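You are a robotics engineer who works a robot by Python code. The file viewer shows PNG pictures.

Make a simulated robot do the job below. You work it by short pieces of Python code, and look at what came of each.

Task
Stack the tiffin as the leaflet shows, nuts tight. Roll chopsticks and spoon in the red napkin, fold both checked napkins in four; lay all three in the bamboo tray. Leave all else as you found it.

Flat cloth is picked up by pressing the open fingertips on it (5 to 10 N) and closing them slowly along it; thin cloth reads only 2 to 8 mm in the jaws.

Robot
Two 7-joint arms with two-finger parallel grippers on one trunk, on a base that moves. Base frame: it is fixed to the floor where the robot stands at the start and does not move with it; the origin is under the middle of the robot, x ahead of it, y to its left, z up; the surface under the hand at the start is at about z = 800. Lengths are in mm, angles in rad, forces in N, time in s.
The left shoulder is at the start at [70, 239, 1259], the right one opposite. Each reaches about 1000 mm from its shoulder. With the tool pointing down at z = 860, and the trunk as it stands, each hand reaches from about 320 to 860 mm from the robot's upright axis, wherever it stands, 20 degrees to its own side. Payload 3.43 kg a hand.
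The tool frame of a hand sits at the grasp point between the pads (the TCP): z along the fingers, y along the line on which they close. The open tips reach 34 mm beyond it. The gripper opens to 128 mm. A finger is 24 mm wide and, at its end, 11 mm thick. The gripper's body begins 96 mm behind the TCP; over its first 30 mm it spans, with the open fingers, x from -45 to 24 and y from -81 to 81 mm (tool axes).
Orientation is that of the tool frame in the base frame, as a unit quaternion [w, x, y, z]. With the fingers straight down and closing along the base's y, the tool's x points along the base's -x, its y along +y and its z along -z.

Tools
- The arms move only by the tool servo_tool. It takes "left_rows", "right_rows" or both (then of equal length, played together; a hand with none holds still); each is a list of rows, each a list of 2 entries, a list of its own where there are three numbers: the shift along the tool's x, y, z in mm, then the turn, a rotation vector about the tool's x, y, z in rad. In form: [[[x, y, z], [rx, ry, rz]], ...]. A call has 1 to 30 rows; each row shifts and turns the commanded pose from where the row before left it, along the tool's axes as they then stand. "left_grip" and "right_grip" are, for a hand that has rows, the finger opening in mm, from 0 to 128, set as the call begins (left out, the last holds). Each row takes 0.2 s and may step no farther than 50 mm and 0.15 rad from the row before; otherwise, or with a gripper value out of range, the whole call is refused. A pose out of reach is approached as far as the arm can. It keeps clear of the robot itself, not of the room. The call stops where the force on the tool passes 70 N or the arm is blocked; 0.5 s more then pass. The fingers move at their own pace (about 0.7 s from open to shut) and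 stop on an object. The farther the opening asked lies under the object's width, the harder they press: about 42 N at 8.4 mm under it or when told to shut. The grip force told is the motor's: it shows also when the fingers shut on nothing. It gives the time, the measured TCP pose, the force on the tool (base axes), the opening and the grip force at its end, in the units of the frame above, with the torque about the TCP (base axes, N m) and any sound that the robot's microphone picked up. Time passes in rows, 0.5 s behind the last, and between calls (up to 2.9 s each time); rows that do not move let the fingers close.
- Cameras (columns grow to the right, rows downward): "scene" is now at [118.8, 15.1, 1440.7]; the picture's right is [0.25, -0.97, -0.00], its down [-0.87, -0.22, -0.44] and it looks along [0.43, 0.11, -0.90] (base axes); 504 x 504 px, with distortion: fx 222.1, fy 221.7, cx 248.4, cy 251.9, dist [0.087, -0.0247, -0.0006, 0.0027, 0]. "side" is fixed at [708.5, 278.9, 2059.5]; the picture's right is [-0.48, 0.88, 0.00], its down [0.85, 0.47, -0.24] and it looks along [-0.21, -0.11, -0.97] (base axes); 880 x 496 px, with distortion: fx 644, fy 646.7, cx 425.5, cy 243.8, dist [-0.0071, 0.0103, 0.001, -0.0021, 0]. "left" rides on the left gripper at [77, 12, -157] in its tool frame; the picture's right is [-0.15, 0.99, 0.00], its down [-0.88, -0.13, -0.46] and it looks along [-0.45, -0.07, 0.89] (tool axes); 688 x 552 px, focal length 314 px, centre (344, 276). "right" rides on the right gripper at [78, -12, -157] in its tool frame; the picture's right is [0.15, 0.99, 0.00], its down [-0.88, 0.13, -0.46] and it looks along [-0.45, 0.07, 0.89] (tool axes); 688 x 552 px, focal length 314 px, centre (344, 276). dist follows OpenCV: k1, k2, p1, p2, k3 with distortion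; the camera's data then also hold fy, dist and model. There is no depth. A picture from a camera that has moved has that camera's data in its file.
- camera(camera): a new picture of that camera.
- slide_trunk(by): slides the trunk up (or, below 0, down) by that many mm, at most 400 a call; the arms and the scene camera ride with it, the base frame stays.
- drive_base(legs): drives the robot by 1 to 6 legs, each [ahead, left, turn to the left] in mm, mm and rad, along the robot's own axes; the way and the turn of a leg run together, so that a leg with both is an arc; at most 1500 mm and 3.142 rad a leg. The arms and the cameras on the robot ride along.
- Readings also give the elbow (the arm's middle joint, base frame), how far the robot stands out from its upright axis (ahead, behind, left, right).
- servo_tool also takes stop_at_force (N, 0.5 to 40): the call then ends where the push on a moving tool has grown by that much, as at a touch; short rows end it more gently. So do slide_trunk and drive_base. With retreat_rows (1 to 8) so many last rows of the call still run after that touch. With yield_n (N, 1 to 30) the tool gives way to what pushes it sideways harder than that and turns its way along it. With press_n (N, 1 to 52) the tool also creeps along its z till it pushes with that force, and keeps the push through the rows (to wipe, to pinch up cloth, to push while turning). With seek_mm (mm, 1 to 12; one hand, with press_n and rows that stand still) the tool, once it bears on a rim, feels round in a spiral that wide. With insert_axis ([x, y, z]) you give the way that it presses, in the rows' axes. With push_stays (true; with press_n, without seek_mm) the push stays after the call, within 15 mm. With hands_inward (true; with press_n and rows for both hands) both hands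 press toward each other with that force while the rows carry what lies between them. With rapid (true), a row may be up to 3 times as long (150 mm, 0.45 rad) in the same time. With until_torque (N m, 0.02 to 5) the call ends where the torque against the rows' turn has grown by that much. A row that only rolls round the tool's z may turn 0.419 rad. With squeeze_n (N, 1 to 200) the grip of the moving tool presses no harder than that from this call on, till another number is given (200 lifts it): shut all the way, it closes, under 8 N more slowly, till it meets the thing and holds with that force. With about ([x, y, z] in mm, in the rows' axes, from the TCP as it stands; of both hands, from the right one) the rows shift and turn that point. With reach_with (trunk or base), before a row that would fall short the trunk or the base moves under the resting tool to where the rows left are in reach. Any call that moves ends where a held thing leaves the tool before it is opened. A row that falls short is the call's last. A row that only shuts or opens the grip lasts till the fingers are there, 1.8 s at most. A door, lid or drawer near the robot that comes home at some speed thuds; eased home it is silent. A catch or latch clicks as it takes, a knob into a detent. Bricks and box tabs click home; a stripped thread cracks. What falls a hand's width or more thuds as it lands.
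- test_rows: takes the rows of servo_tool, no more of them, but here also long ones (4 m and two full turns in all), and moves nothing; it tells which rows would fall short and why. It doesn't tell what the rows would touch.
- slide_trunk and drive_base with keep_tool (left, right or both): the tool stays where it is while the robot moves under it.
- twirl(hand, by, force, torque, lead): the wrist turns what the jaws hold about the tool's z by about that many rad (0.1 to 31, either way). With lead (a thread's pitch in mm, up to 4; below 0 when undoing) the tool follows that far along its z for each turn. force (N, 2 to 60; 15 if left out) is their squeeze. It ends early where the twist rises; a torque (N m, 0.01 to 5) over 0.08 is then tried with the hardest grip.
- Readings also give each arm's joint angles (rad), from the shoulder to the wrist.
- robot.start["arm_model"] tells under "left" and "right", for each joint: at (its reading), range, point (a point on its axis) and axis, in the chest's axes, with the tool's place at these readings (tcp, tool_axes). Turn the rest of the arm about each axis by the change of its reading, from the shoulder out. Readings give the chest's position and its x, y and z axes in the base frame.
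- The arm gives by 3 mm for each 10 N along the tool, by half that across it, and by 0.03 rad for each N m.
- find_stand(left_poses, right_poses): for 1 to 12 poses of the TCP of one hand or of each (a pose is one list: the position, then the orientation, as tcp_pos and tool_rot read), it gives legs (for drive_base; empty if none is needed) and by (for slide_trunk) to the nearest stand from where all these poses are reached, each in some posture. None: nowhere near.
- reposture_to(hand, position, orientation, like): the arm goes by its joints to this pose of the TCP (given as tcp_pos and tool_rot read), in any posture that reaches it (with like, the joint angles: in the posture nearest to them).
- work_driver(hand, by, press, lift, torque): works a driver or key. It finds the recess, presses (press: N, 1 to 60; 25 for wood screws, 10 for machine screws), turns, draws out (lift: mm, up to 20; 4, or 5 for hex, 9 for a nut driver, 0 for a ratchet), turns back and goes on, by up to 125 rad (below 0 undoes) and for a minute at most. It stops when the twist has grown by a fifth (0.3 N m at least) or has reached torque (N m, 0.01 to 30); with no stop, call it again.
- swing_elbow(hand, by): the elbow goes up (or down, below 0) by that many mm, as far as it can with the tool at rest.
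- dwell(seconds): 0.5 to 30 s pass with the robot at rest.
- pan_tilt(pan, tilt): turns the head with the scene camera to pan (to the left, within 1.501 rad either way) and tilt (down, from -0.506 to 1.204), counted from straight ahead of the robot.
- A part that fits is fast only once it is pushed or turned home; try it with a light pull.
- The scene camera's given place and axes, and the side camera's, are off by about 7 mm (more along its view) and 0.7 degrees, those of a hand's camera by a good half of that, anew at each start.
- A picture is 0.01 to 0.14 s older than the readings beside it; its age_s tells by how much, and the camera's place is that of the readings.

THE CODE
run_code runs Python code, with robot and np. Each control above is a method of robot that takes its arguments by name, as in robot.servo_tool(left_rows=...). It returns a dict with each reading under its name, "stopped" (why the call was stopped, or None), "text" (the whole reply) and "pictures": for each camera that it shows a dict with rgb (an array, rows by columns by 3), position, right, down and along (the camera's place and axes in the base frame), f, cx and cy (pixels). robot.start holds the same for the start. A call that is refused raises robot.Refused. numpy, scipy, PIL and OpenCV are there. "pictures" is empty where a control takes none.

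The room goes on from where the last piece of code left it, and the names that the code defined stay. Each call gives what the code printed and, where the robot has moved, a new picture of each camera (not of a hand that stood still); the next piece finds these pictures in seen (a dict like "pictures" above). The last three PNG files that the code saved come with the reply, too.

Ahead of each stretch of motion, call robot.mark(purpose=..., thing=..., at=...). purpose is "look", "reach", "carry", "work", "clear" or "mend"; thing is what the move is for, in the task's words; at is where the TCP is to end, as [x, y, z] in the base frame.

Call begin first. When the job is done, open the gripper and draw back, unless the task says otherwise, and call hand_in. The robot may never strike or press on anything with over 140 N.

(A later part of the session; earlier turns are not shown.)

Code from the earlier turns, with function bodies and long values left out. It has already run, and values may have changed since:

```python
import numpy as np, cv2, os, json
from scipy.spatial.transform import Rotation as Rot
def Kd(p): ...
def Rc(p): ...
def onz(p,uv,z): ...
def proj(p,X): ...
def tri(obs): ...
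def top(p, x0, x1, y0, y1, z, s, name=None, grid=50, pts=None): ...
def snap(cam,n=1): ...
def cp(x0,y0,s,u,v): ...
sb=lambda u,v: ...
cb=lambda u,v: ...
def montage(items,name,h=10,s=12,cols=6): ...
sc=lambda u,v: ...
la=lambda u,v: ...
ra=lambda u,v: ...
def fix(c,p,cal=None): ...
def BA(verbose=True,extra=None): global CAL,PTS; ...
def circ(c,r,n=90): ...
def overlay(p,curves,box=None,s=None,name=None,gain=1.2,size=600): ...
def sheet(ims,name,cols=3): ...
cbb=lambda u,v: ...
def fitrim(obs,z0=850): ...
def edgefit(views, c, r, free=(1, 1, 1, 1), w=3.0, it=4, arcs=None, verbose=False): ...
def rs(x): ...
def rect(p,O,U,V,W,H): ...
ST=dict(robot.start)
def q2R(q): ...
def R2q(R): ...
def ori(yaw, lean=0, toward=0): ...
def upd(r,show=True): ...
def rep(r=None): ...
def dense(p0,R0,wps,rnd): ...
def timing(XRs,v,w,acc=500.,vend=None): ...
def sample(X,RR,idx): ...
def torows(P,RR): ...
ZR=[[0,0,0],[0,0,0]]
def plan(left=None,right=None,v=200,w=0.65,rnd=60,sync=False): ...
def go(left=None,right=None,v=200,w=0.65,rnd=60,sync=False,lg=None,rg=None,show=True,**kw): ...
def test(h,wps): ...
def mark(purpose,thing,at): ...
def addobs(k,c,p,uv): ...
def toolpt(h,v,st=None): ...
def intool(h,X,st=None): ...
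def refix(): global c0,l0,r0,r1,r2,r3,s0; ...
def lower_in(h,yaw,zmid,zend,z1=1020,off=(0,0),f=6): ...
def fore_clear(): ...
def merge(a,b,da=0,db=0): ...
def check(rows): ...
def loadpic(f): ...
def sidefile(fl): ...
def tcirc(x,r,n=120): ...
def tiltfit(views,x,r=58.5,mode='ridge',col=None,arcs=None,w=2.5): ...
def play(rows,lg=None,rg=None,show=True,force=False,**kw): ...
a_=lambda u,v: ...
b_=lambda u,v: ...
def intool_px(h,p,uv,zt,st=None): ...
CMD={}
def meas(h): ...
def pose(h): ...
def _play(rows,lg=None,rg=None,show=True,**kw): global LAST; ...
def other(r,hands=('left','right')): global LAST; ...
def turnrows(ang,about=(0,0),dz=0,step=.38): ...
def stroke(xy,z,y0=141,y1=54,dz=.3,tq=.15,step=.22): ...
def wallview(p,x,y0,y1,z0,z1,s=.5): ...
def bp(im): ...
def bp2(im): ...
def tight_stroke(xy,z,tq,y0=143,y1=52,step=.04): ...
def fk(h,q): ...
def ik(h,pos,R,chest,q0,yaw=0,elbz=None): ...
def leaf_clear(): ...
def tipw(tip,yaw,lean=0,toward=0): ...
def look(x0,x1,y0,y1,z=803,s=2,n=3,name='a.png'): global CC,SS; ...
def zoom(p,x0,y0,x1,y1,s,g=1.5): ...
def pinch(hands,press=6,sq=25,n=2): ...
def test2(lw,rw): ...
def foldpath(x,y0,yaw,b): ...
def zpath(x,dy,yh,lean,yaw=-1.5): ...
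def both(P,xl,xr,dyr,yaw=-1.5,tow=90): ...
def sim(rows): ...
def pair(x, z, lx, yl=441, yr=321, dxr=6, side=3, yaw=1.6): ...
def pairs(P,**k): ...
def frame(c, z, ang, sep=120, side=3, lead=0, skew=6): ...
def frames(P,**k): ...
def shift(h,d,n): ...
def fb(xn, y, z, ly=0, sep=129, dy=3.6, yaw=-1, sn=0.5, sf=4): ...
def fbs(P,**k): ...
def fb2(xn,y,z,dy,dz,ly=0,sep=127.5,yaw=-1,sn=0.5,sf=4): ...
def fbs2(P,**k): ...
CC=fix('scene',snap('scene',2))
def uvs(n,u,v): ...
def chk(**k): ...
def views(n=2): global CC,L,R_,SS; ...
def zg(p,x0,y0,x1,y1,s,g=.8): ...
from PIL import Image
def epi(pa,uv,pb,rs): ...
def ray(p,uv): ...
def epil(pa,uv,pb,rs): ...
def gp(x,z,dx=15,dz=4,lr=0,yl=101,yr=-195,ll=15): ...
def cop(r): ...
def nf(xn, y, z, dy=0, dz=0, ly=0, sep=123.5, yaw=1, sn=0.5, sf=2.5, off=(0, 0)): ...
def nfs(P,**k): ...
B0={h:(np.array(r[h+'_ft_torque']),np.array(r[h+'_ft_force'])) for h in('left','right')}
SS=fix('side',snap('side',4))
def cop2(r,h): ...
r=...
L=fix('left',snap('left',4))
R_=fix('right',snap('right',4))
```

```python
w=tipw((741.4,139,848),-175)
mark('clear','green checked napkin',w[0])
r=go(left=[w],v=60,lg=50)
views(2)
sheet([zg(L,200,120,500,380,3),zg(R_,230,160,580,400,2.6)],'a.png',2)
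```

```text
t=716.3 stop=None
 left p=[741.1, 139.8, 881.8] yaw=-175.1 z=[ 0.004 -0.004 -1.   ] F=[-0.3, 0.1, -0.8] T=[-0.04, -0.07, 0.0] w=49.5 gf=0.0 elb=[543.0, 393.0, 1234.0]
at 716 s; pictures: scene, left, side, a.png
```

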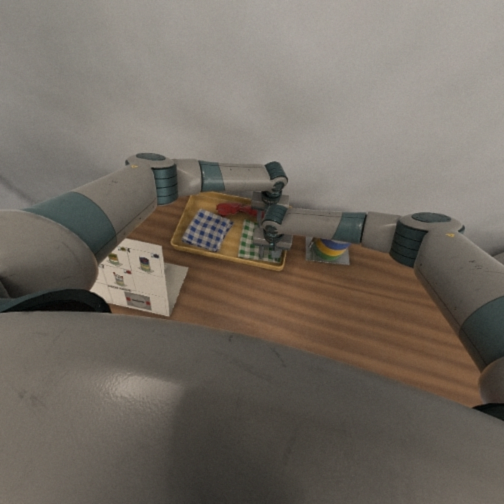

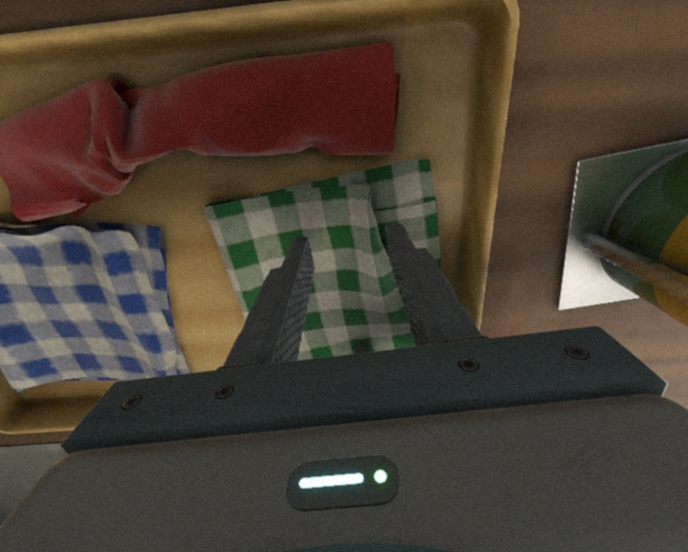

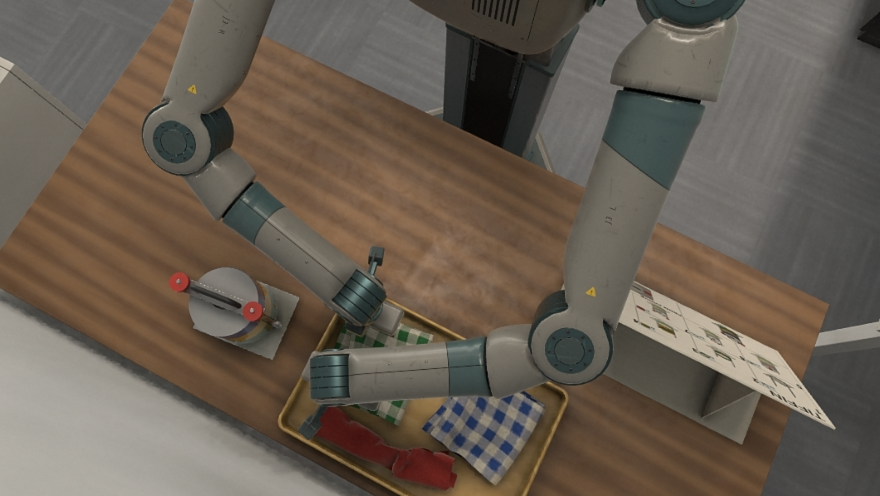

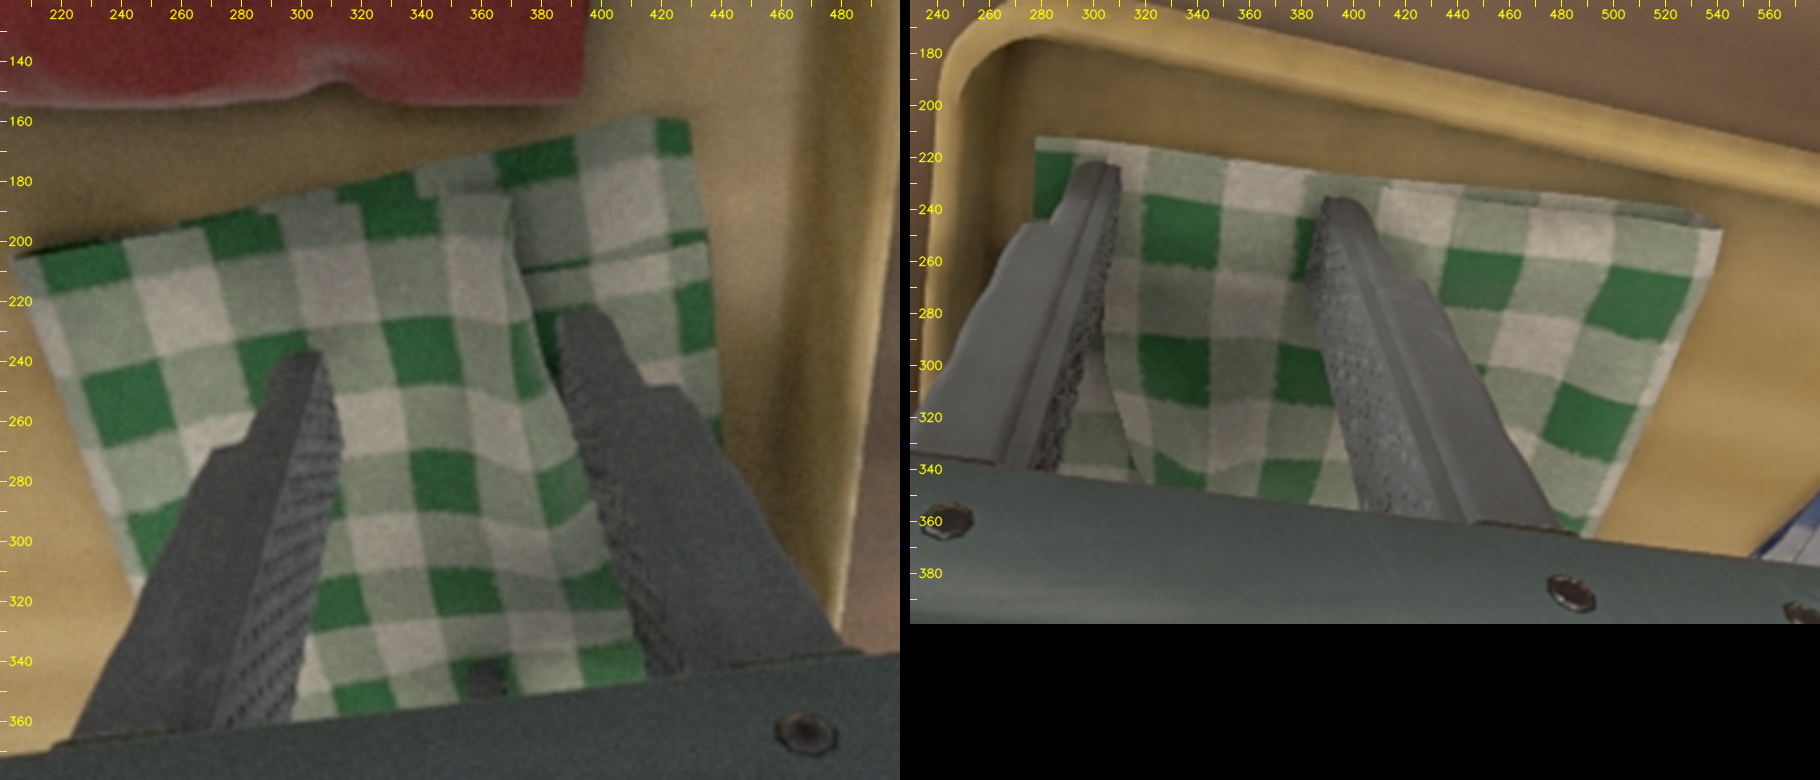

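```python
views(4)
sheet([top(L,660,820,40,260,810,4.3,grid=20),top(R_,580,740,40,260,810,4.3,grid=20)],'a.png',2)
sheet([zg(L,320,150,450,370,6,.7),zg(CC,230,200,300,275,14,.7)],'b.png',2)
for uv in [(370,185),(369,200),(373,215),(380,235),(388,250),(346,184),(430,160),(436,203)]:
    print(uv,[np.round(onz(L,uv,z),0) if True else 0 for z in (810,820,830)])
```

```text
(370, 185) [array([775., 120., 810.]), array([777., 121., 820.]), array([779., 122., 830.])]
(369, 200) [array([764., 121., 810.]), array([767., 122., 820.]), array([769., 123., 830.])]
(373, 215) [array([753., 118., 810.]), array([756., 119., 820.]), array([759., 120., 830.])]
(380, 235) [array([737., 113., 810.]), array([740., 114., 820.]), array([744., 115., 830.])]
(388, 250) [array([724., 107., 810.]), array([728., 108., 820.]), array([732., 110., 830.])]
(346, 184) [array([777., 137., 810.]), array([779., 137., 820.]), array([781., 137., 830.])]
(430, 160) [array([789.,  78., 810.]), array([791.,  81., 820.]), array([792.,  83., 830.])]
(436, 203) [array([759.,  72., 810.]), array([762.,  75., 820.]), array([764.,  78., 830.])]
at 716 s; pictures: a.png, b.png
```

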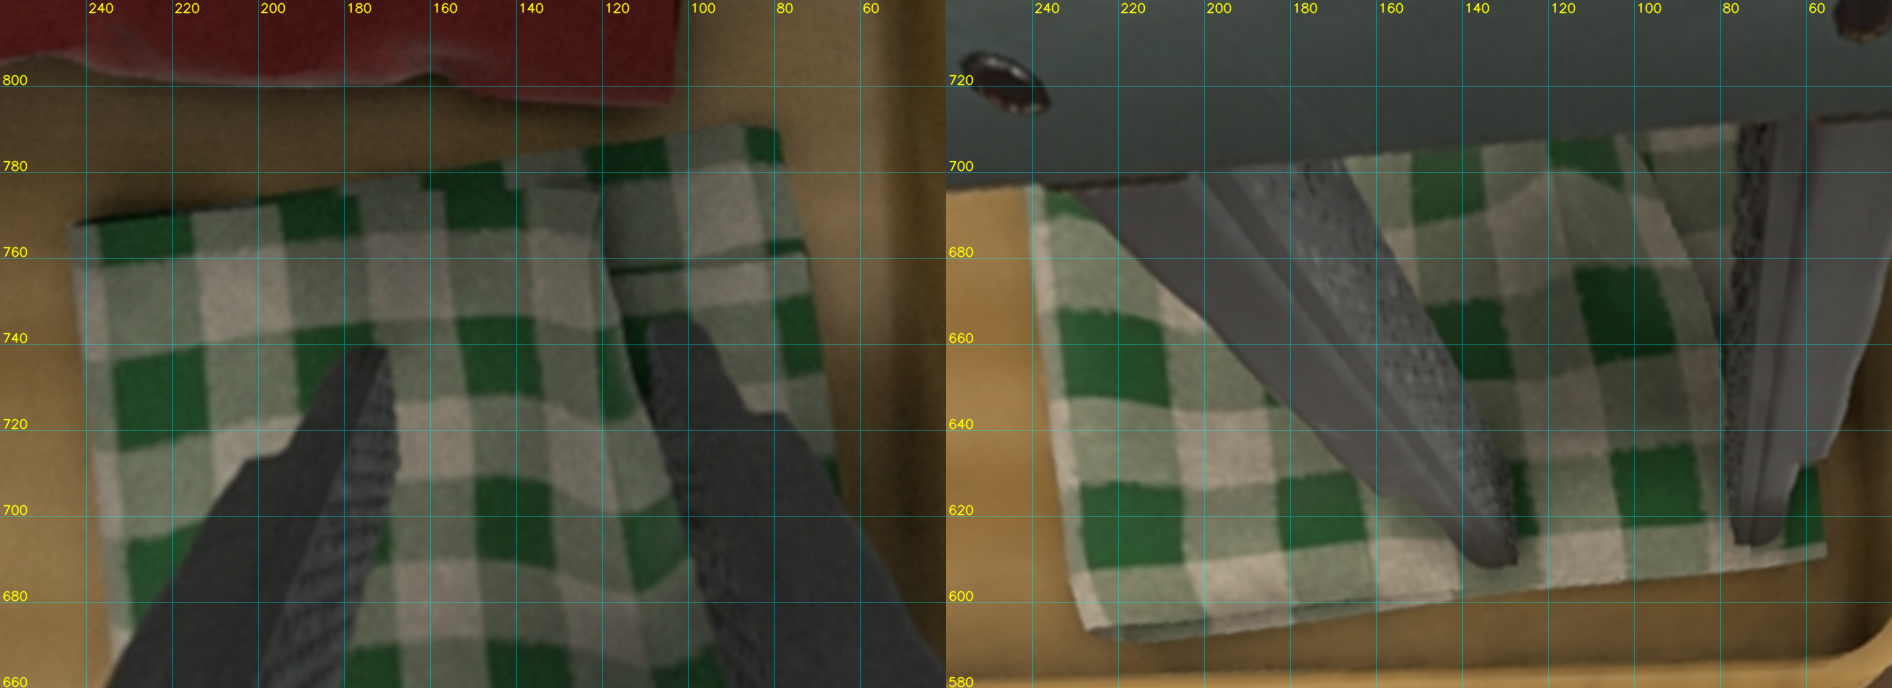

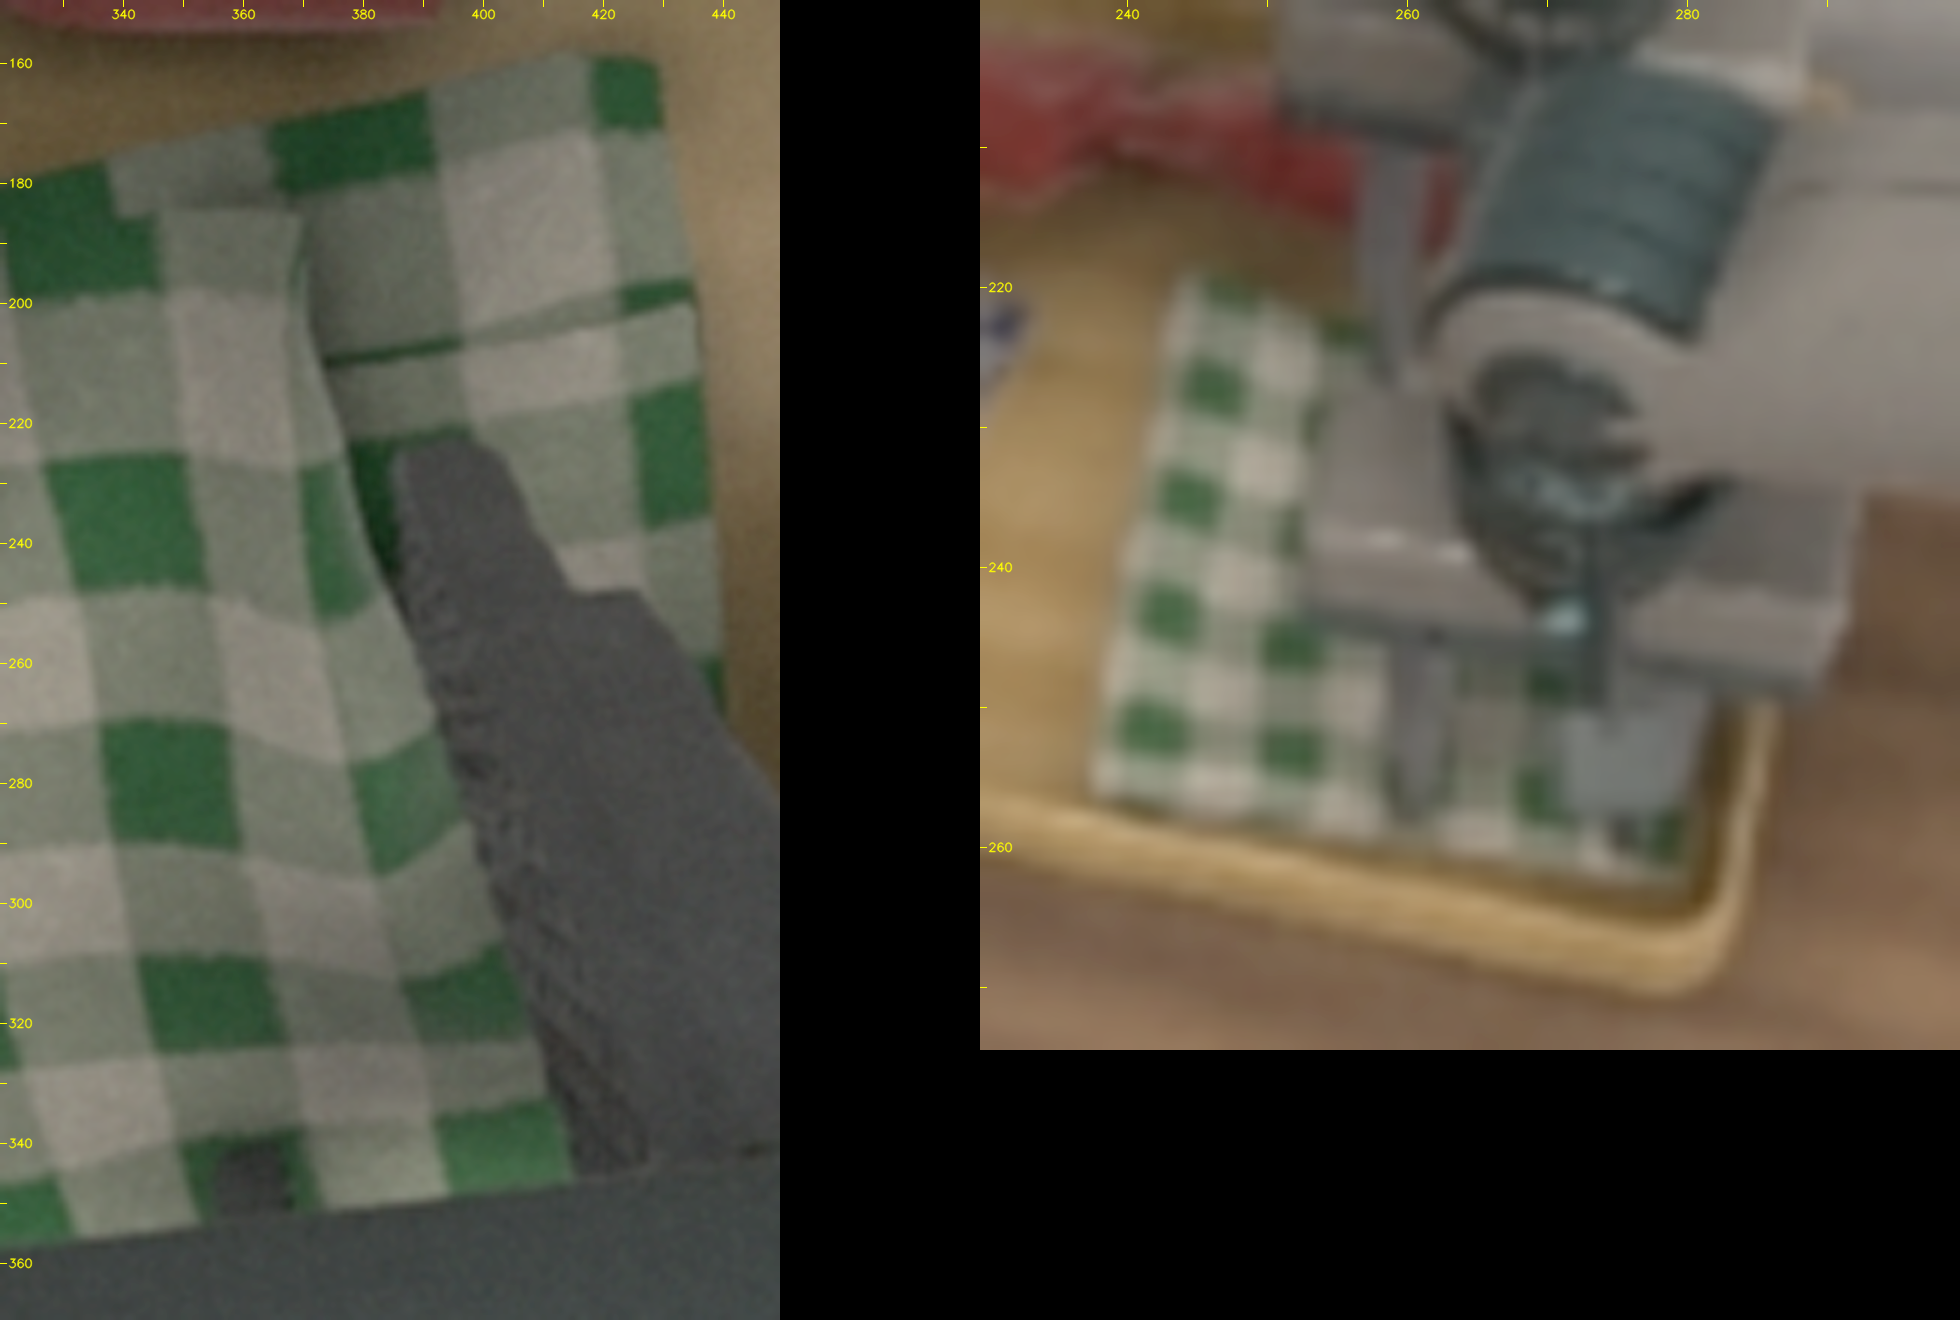

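```python
wl=tipw((699,146,838),-170)
wr=[tipw((622,103.7,850),5),tipw((590,85,900),5),tipw((500,-60,980),5)]
mark('reach','green checked napkin',wl[0])
rr=plan(None,wr,v=200,rnd=25)['right'];ll=plan([wl],None,v=90)['left']
n0=max(3,len(rr)-len(ll)-1)
ll=[ZR]*n0+ll
n=max(len(ll),len(rr));ll+=[ZR]*(n-len(ll));rr+=[ZR]*(n-len(rr))
print(n0,n)
r=play({'left':ll,'right':rr},lg=80)
views(3)
sheet([top(L,640,820,40,260,810,4.3,grid=20),zg(L,300,110,470,330,3.6,.7)],'a.png',2)
sheet([top(SS,580,820,40,260,810,4,grid=20),top(CC,580,820,40,260,810,4,grid=20)],'b.png',2)
```

```text
5 10
t=718.8 stop=None
 left p=[698.4, 145.6, 872.1] yaw=-169.8 z=[ 0.002 -0.002 -1.   ] F=[-0.3, 0.1, -0.3] T=[-0.01, -0.06, 0.01] w=79.5 gf=0.0 elb=[531.0, 420.0, 1226.0]
 right p=[500.5, -61.1, 1013.0] yaw=5.0 z=[-0.004 -0.006 -1.   ] F=[-0.4, 0.0, 0.0] T=[0.0, -0.06, -0.01] w=50.0 gf=0.1 elb=[520.0, -393.0, 1304.0]
at 719 s; pictures: scene, right, left, side, a.png, b.png
```

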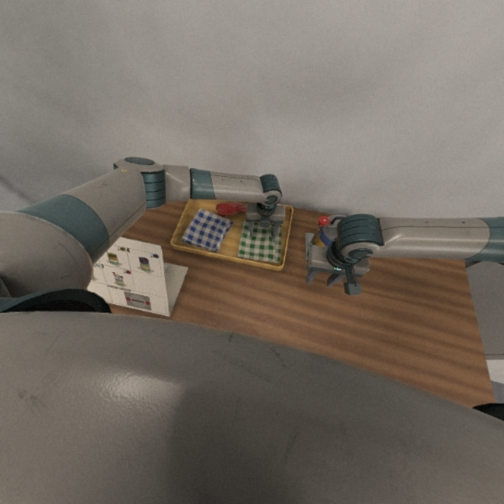

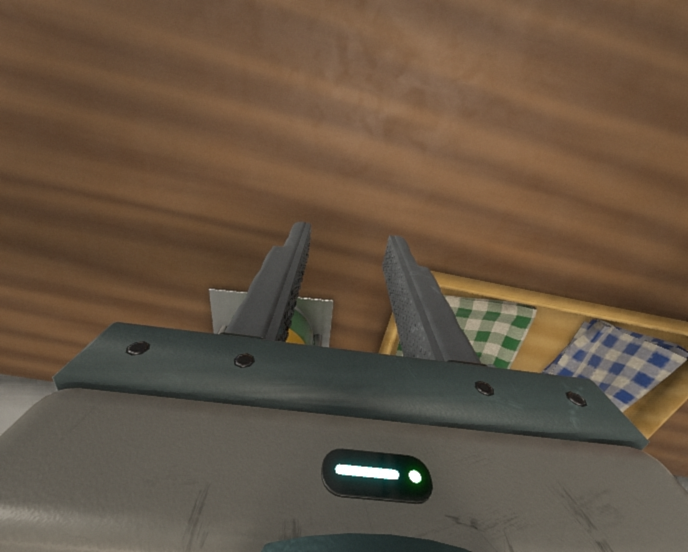

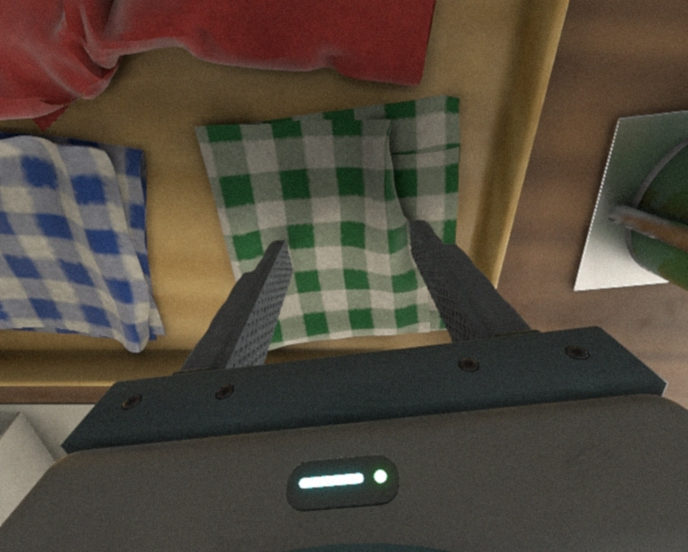

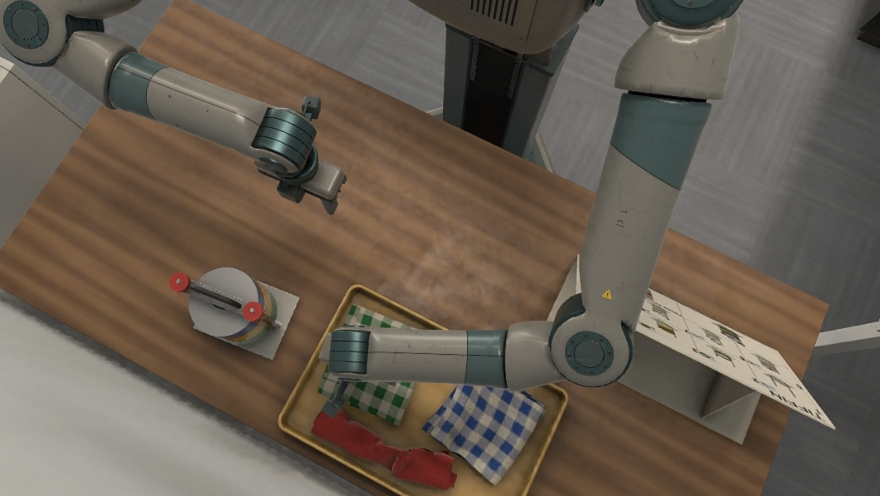

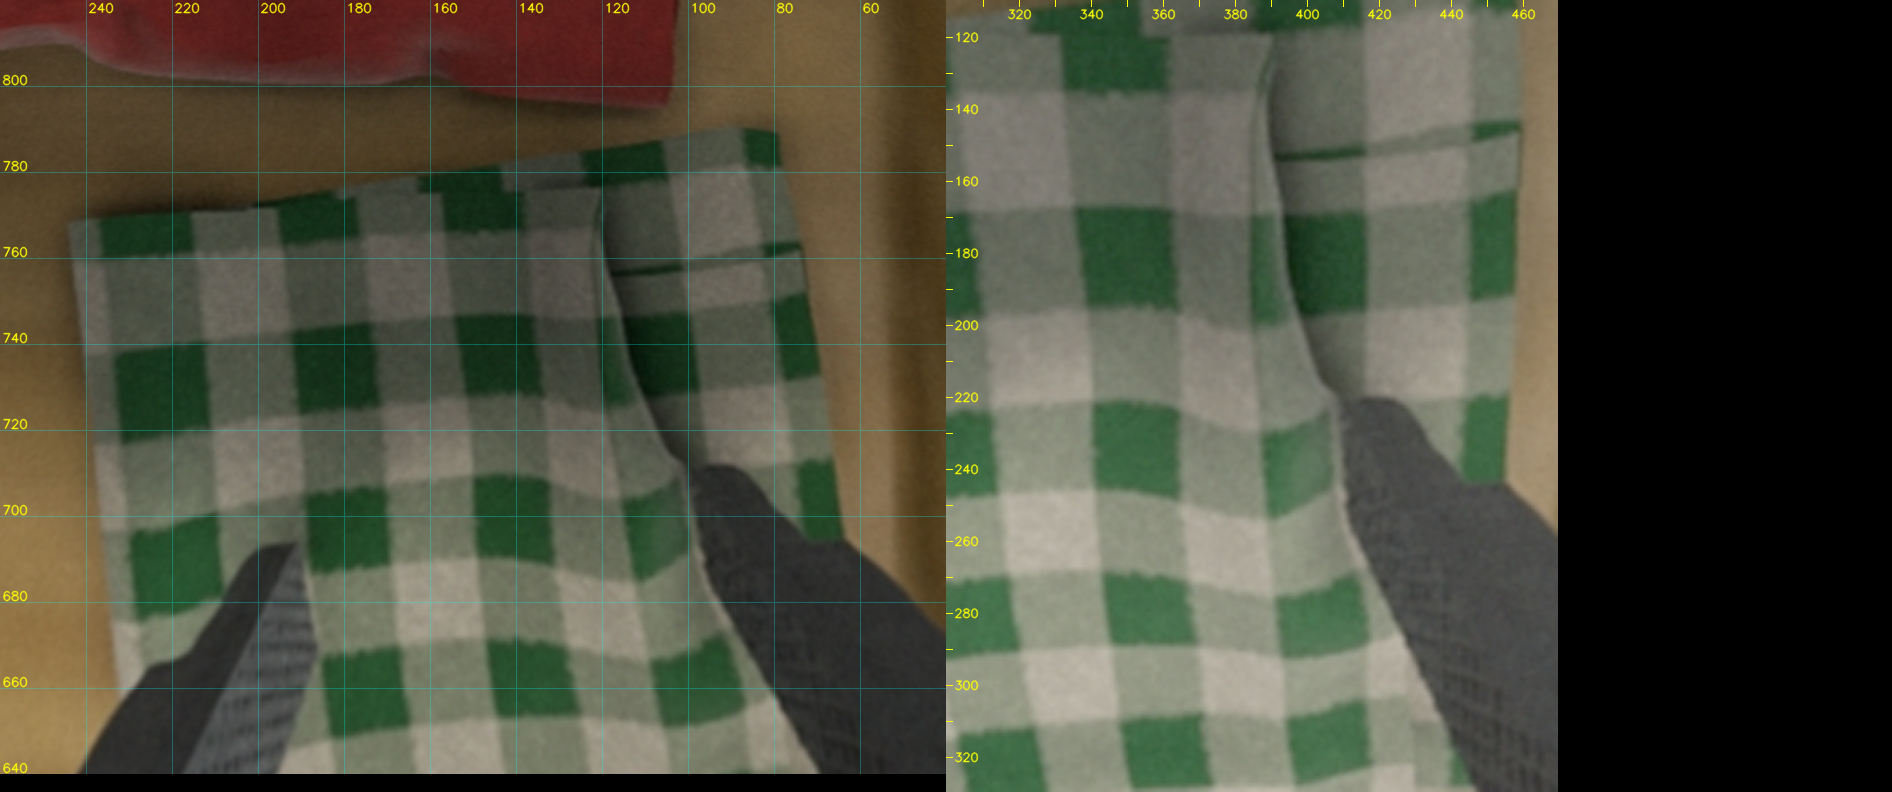

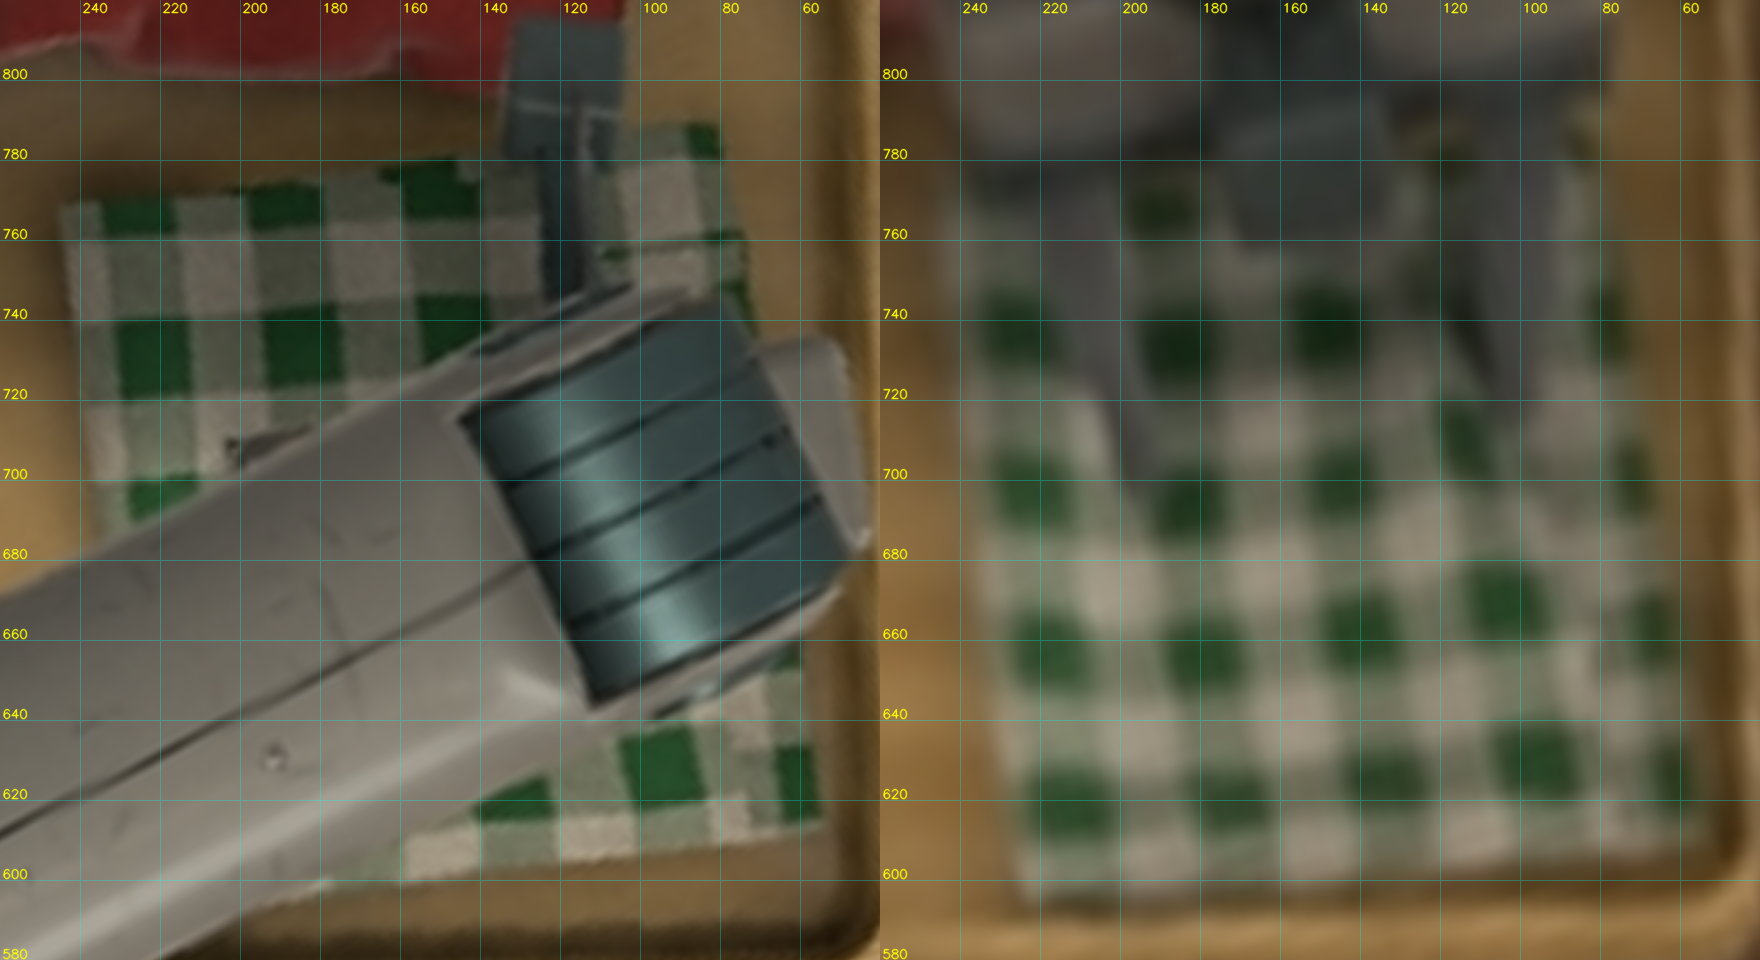

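```python
r0=robot.dwell(seconds=0.5) if False else None
B0['left']=(np.array(ST['left_ft_torque']),np.array(ST['left_ft_force']))
w1=tipw((697.5,148.5,824),-170);w2=tipw((697,151.5,811.5),-170)
mark('work','green checked napkin',w2[0])
r=go(left=[w1,w2],v=40,rnd=5,show=False)
r=play({'left':[ZR]*3},press_n=5,force=True)
CMD.pop('left',None)
print(cop2(r,'left'),toolpt('left',[0,0,34]))
views(3)
sheet([top(L,640,820,40,260,810,4.3,grid=20),zg(L,310,90,490,320,3.4,.7)],'a.png',2)
```

```text
t=721.2 stop=None
 left p=[696.9, 150.9, 842.9] yaw=-169.8 z=[ 0.003 -0.006 -1.   ] F=[-0.8, 0.8, 5.6] T=[-0.16, -0.07, 0.0] w=79.5 gf=0.1 elb=[523.0, 415.0, 1212.0]
(-29.5, 5.9) [696.98588855 150.70285755 808.90068004]
at 721 s; pictures: scene, left, side, a.png
```

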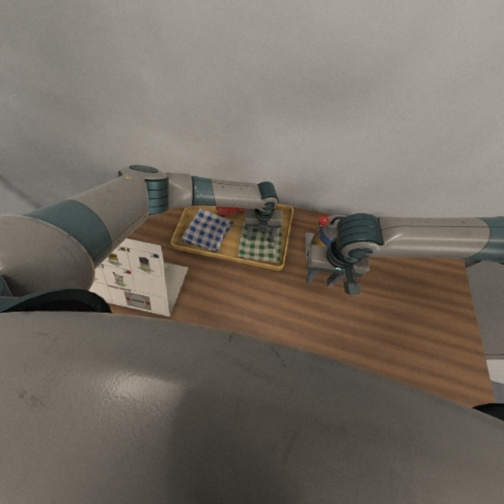

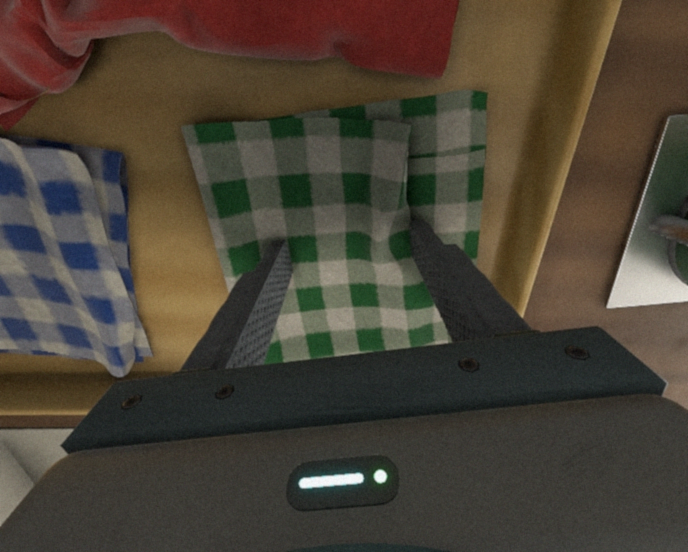

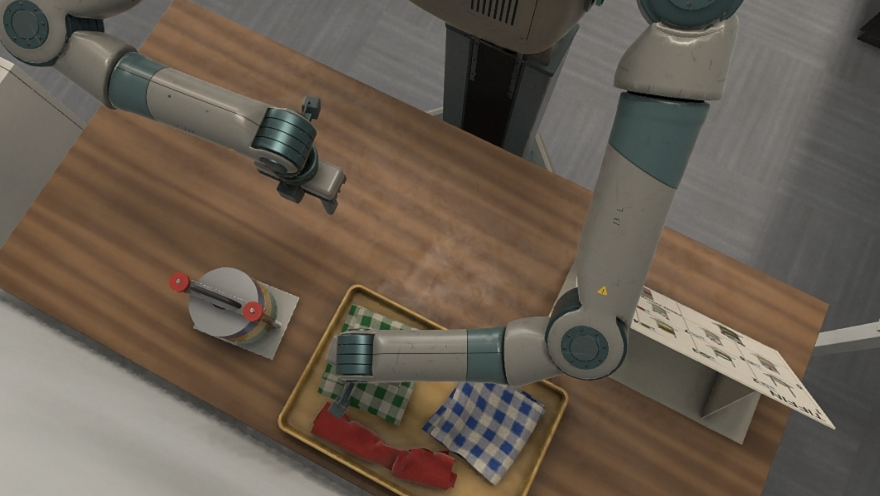

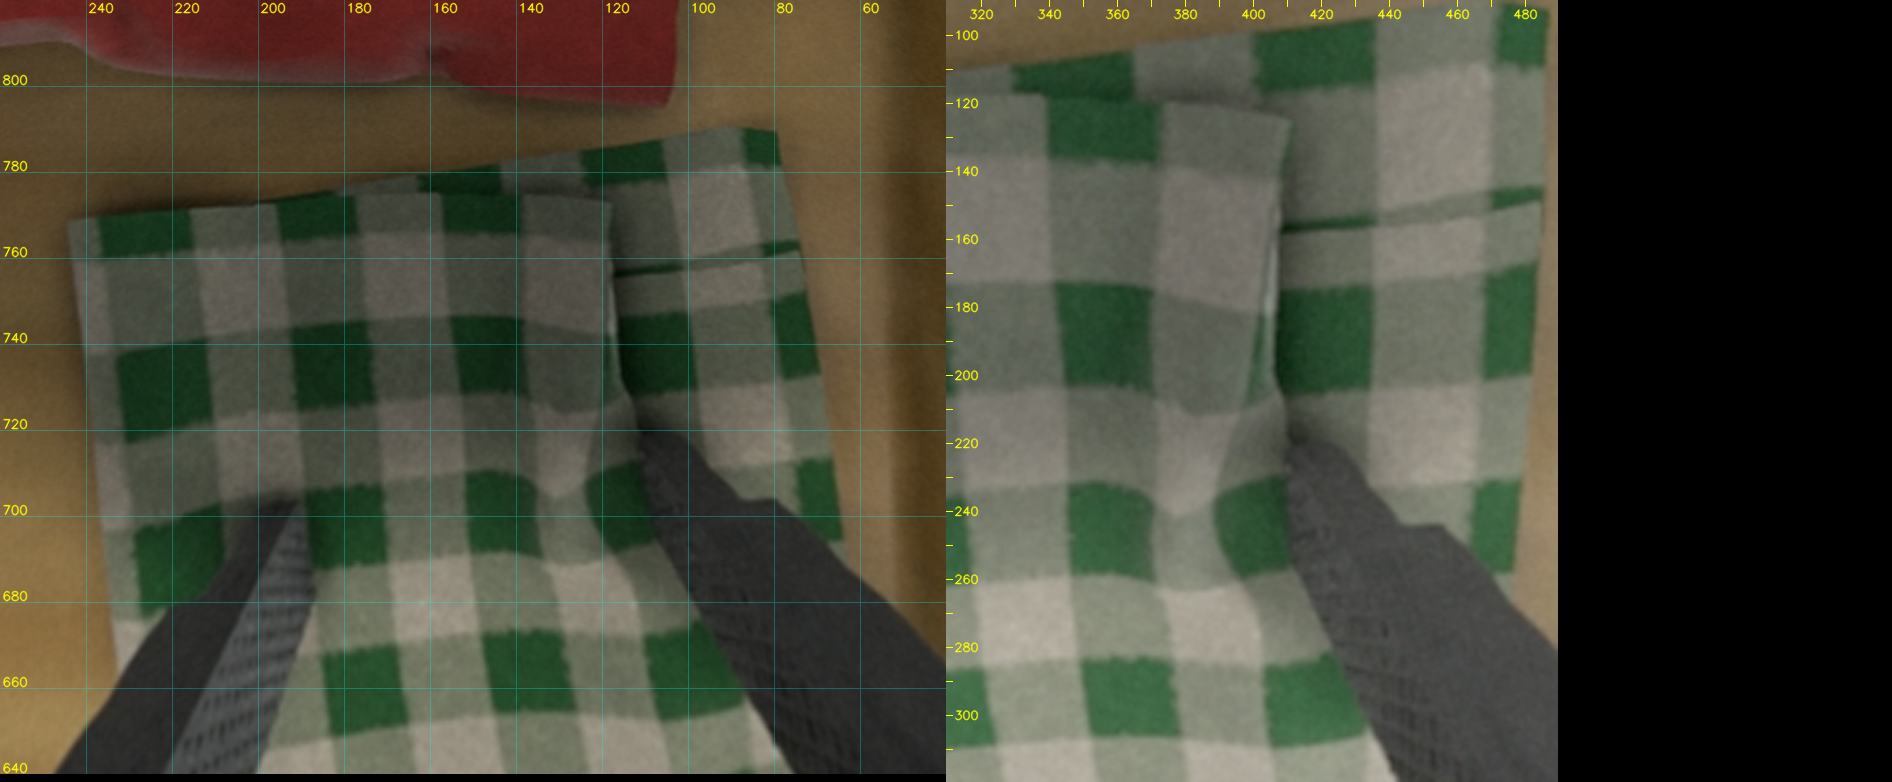

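```python
R=pose('left')[1];yv=R.apply([0,1,0]);yv=yv*np.sign(yv[1])   # toward +y
ax=R.inv().apply(-np.cross(yv,[0,0,1]))*np.radians(0.9)  # lowers the +y finger
chk=(R*Rot.from_rotvec(ax)).apply(R.inv().apply(yv));print(chk)
r=play({'left':[[[0,0,0],list(map(float,ax/2))]]*2+[ZR]*2},press_n=5.5,force=True,about=[0,0,34])
CMD.pop('left',None)
print(cop2(r,'left'),toolpt('left',[0,0,34]))
```

```text
[-0.17725239  0.98392262 -0.02186029]
t=722.1 stop=None
 left p=[697.0, 151.3, 842.9] yaw=-169.8 z=[ 0.003 -0.01  -1.   ] F=[-0.7, -0.1, 5.1] T=[0.18, -0.02, 0.01] w=79.8 gf=0.3 elb=[523.0, 416.0, 1212.0]
(36.4, 5.4) [697.09799163 150.96739969 808.90176807]
at 722 s; pictures: scene, side
```

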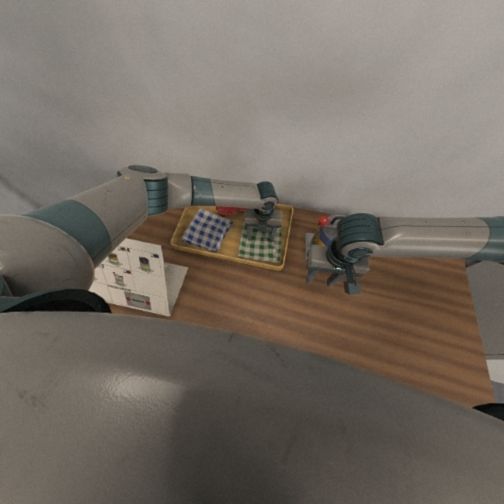

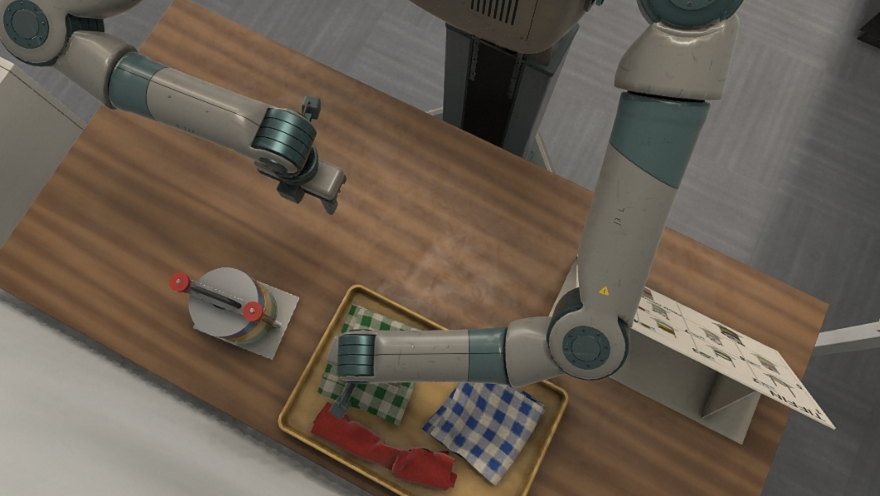

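```python
r=play({'left':[[[0,0,0],list(map(float,-ax*0.28))]]+[ZR]},press_n=5.5,force=True,about=[0,0,34],show=False)
CMD.pop('left',None);print(cop2(r,'left'))
r=play({'left':shift('left',-7*np.array([yv[0],yv[1],0]),1)+[ZR]*2},lg=94,press_n=5.5,force=True)
CMD.pop('left',None)
print(cop2(r,'left'),toolpt('left',[0,0,34]))
views(3)
sheet([top(L,640,820,40,260,810,4.3,grid=20),zg(L,310,90,490,320,3.4,.7)],'a.png',2)
```

```text
(30.9, 5.4)
t=723.6 stop=None
 left p=[698.2, 145.3, 842.5] yaw=-169.8 z=[ 0.002 -0.002 -1.   ] F=[-1.1, 1.9, 4.9] T=[0.16, 0.01, 0.04] w=93.8 gf=0.2 elb=[525.0, 409.0, 1211.0]
(20.9, 5.2) [698.2737845  145.23832024 808.50013601]
at 724 s; pictures: scene, left, side, a.png
```

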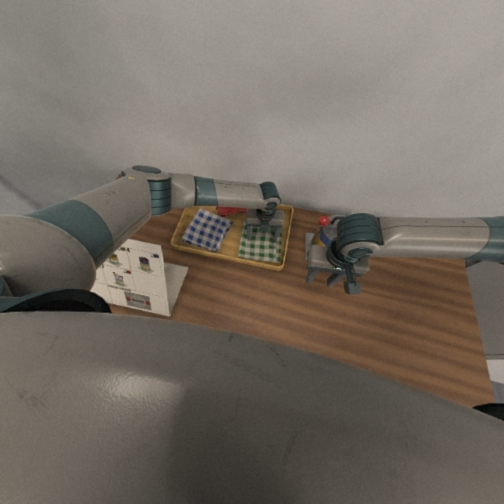

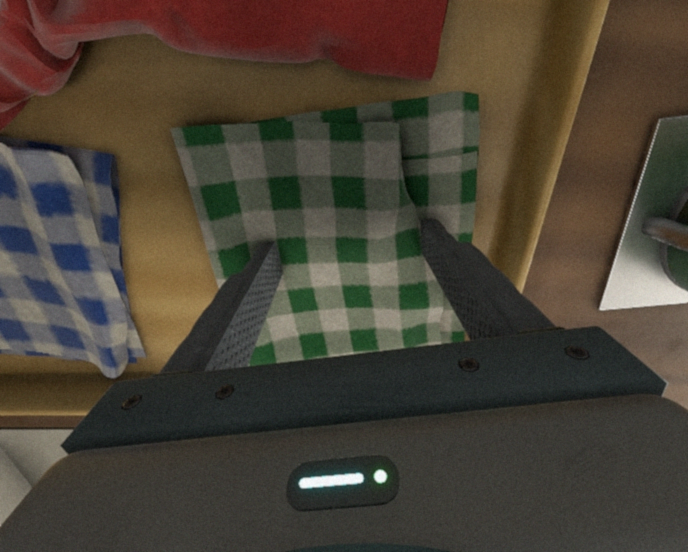

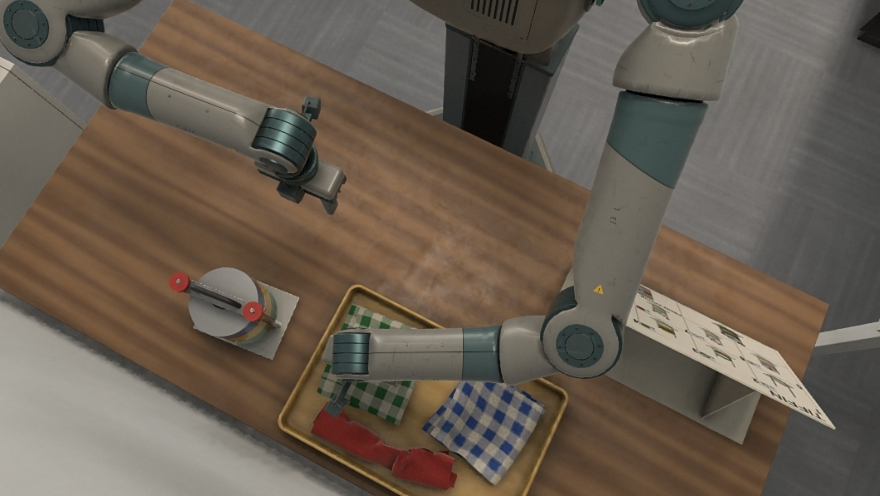

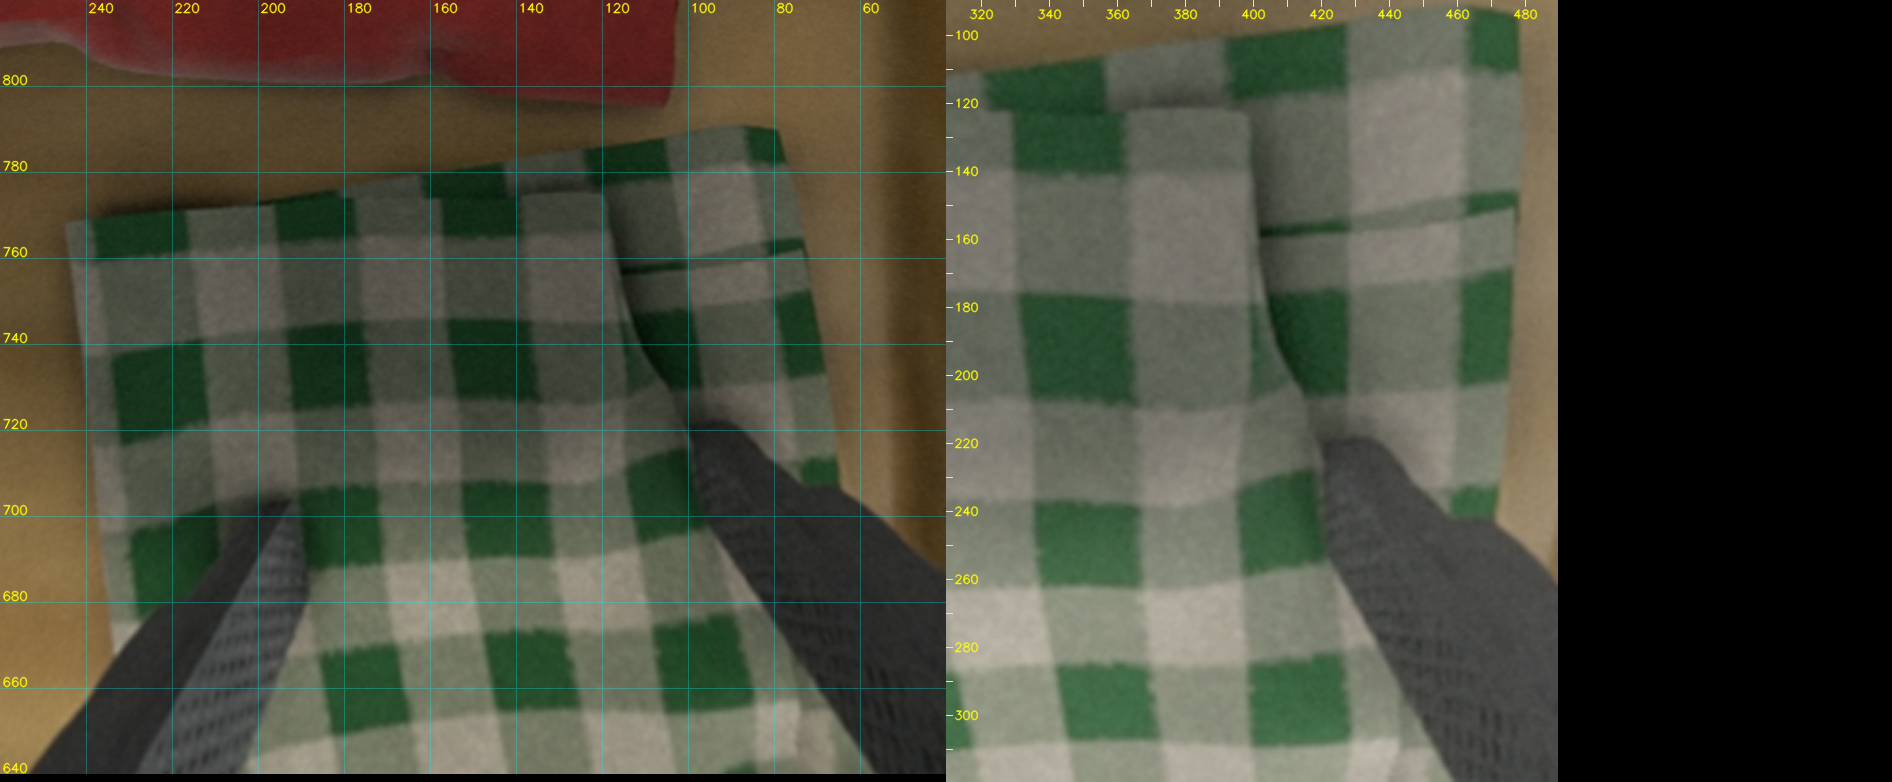

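```python
R=pose('left')[1];sg=np.sign(R.apply([0,1,0])[1]);ab=[0,float(sg*52),34]
print(ab,toolpt('left',ab),np.round(ST['left_joints'],2) if 'left_joints' in ST else [k for k in ST if k.startswith('left')])
rows=[[[0,0,0],[0,0,float(np.radians(14)/5)]]]*5
print(robot.test_rows(left_rows=rows)['text'][:300])
r=play({'left':rows+[ZR]},press_n=5.5,force=True,about=ab)
CMD.pop('left',None)
print(cop2(r,'left'),toolpt('left',ab),toolpt('left',[0,-ab[1],34]))
views(3)
sheet([top(L,640,820,40,260,810,4.3,grid=20),zg(L,280,70,480,320,3.2,.7)],'a.png',2)
```

```text
[0, -52.0, 34] [689.05435012 196.41438198 808.38728912] ['left_tcp_pos', 'left_tool_rot', 'left_ft_force', 'left_ft_torque', 'left_grip_width', 'left_grasp_force', 'left_joint angles', 'left_elbow', 'left_mean force', "left joints allow a turn about the tool's z of", 'left hand out of reach, approached as far as the arm can']
every row is in reach
t=725.5 stop=None
 left p=[686.0, 143.3, 842.6] yaw=176.3 z=[ 0.006 -0.006 -1.   ] F=[-0.3, 0.1, 5.4] T=[0.22, -0.02, 0.08] w=93.5 gf=0.0 elb=[526.0, 415.0, 1215.0]
(40.4, 5.7) [689.52625062 194.98193962 808.29923217] [682.86866331  91.19700944 808.90321818]
at 726 s; pictures: scene, left, side, a.png
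```

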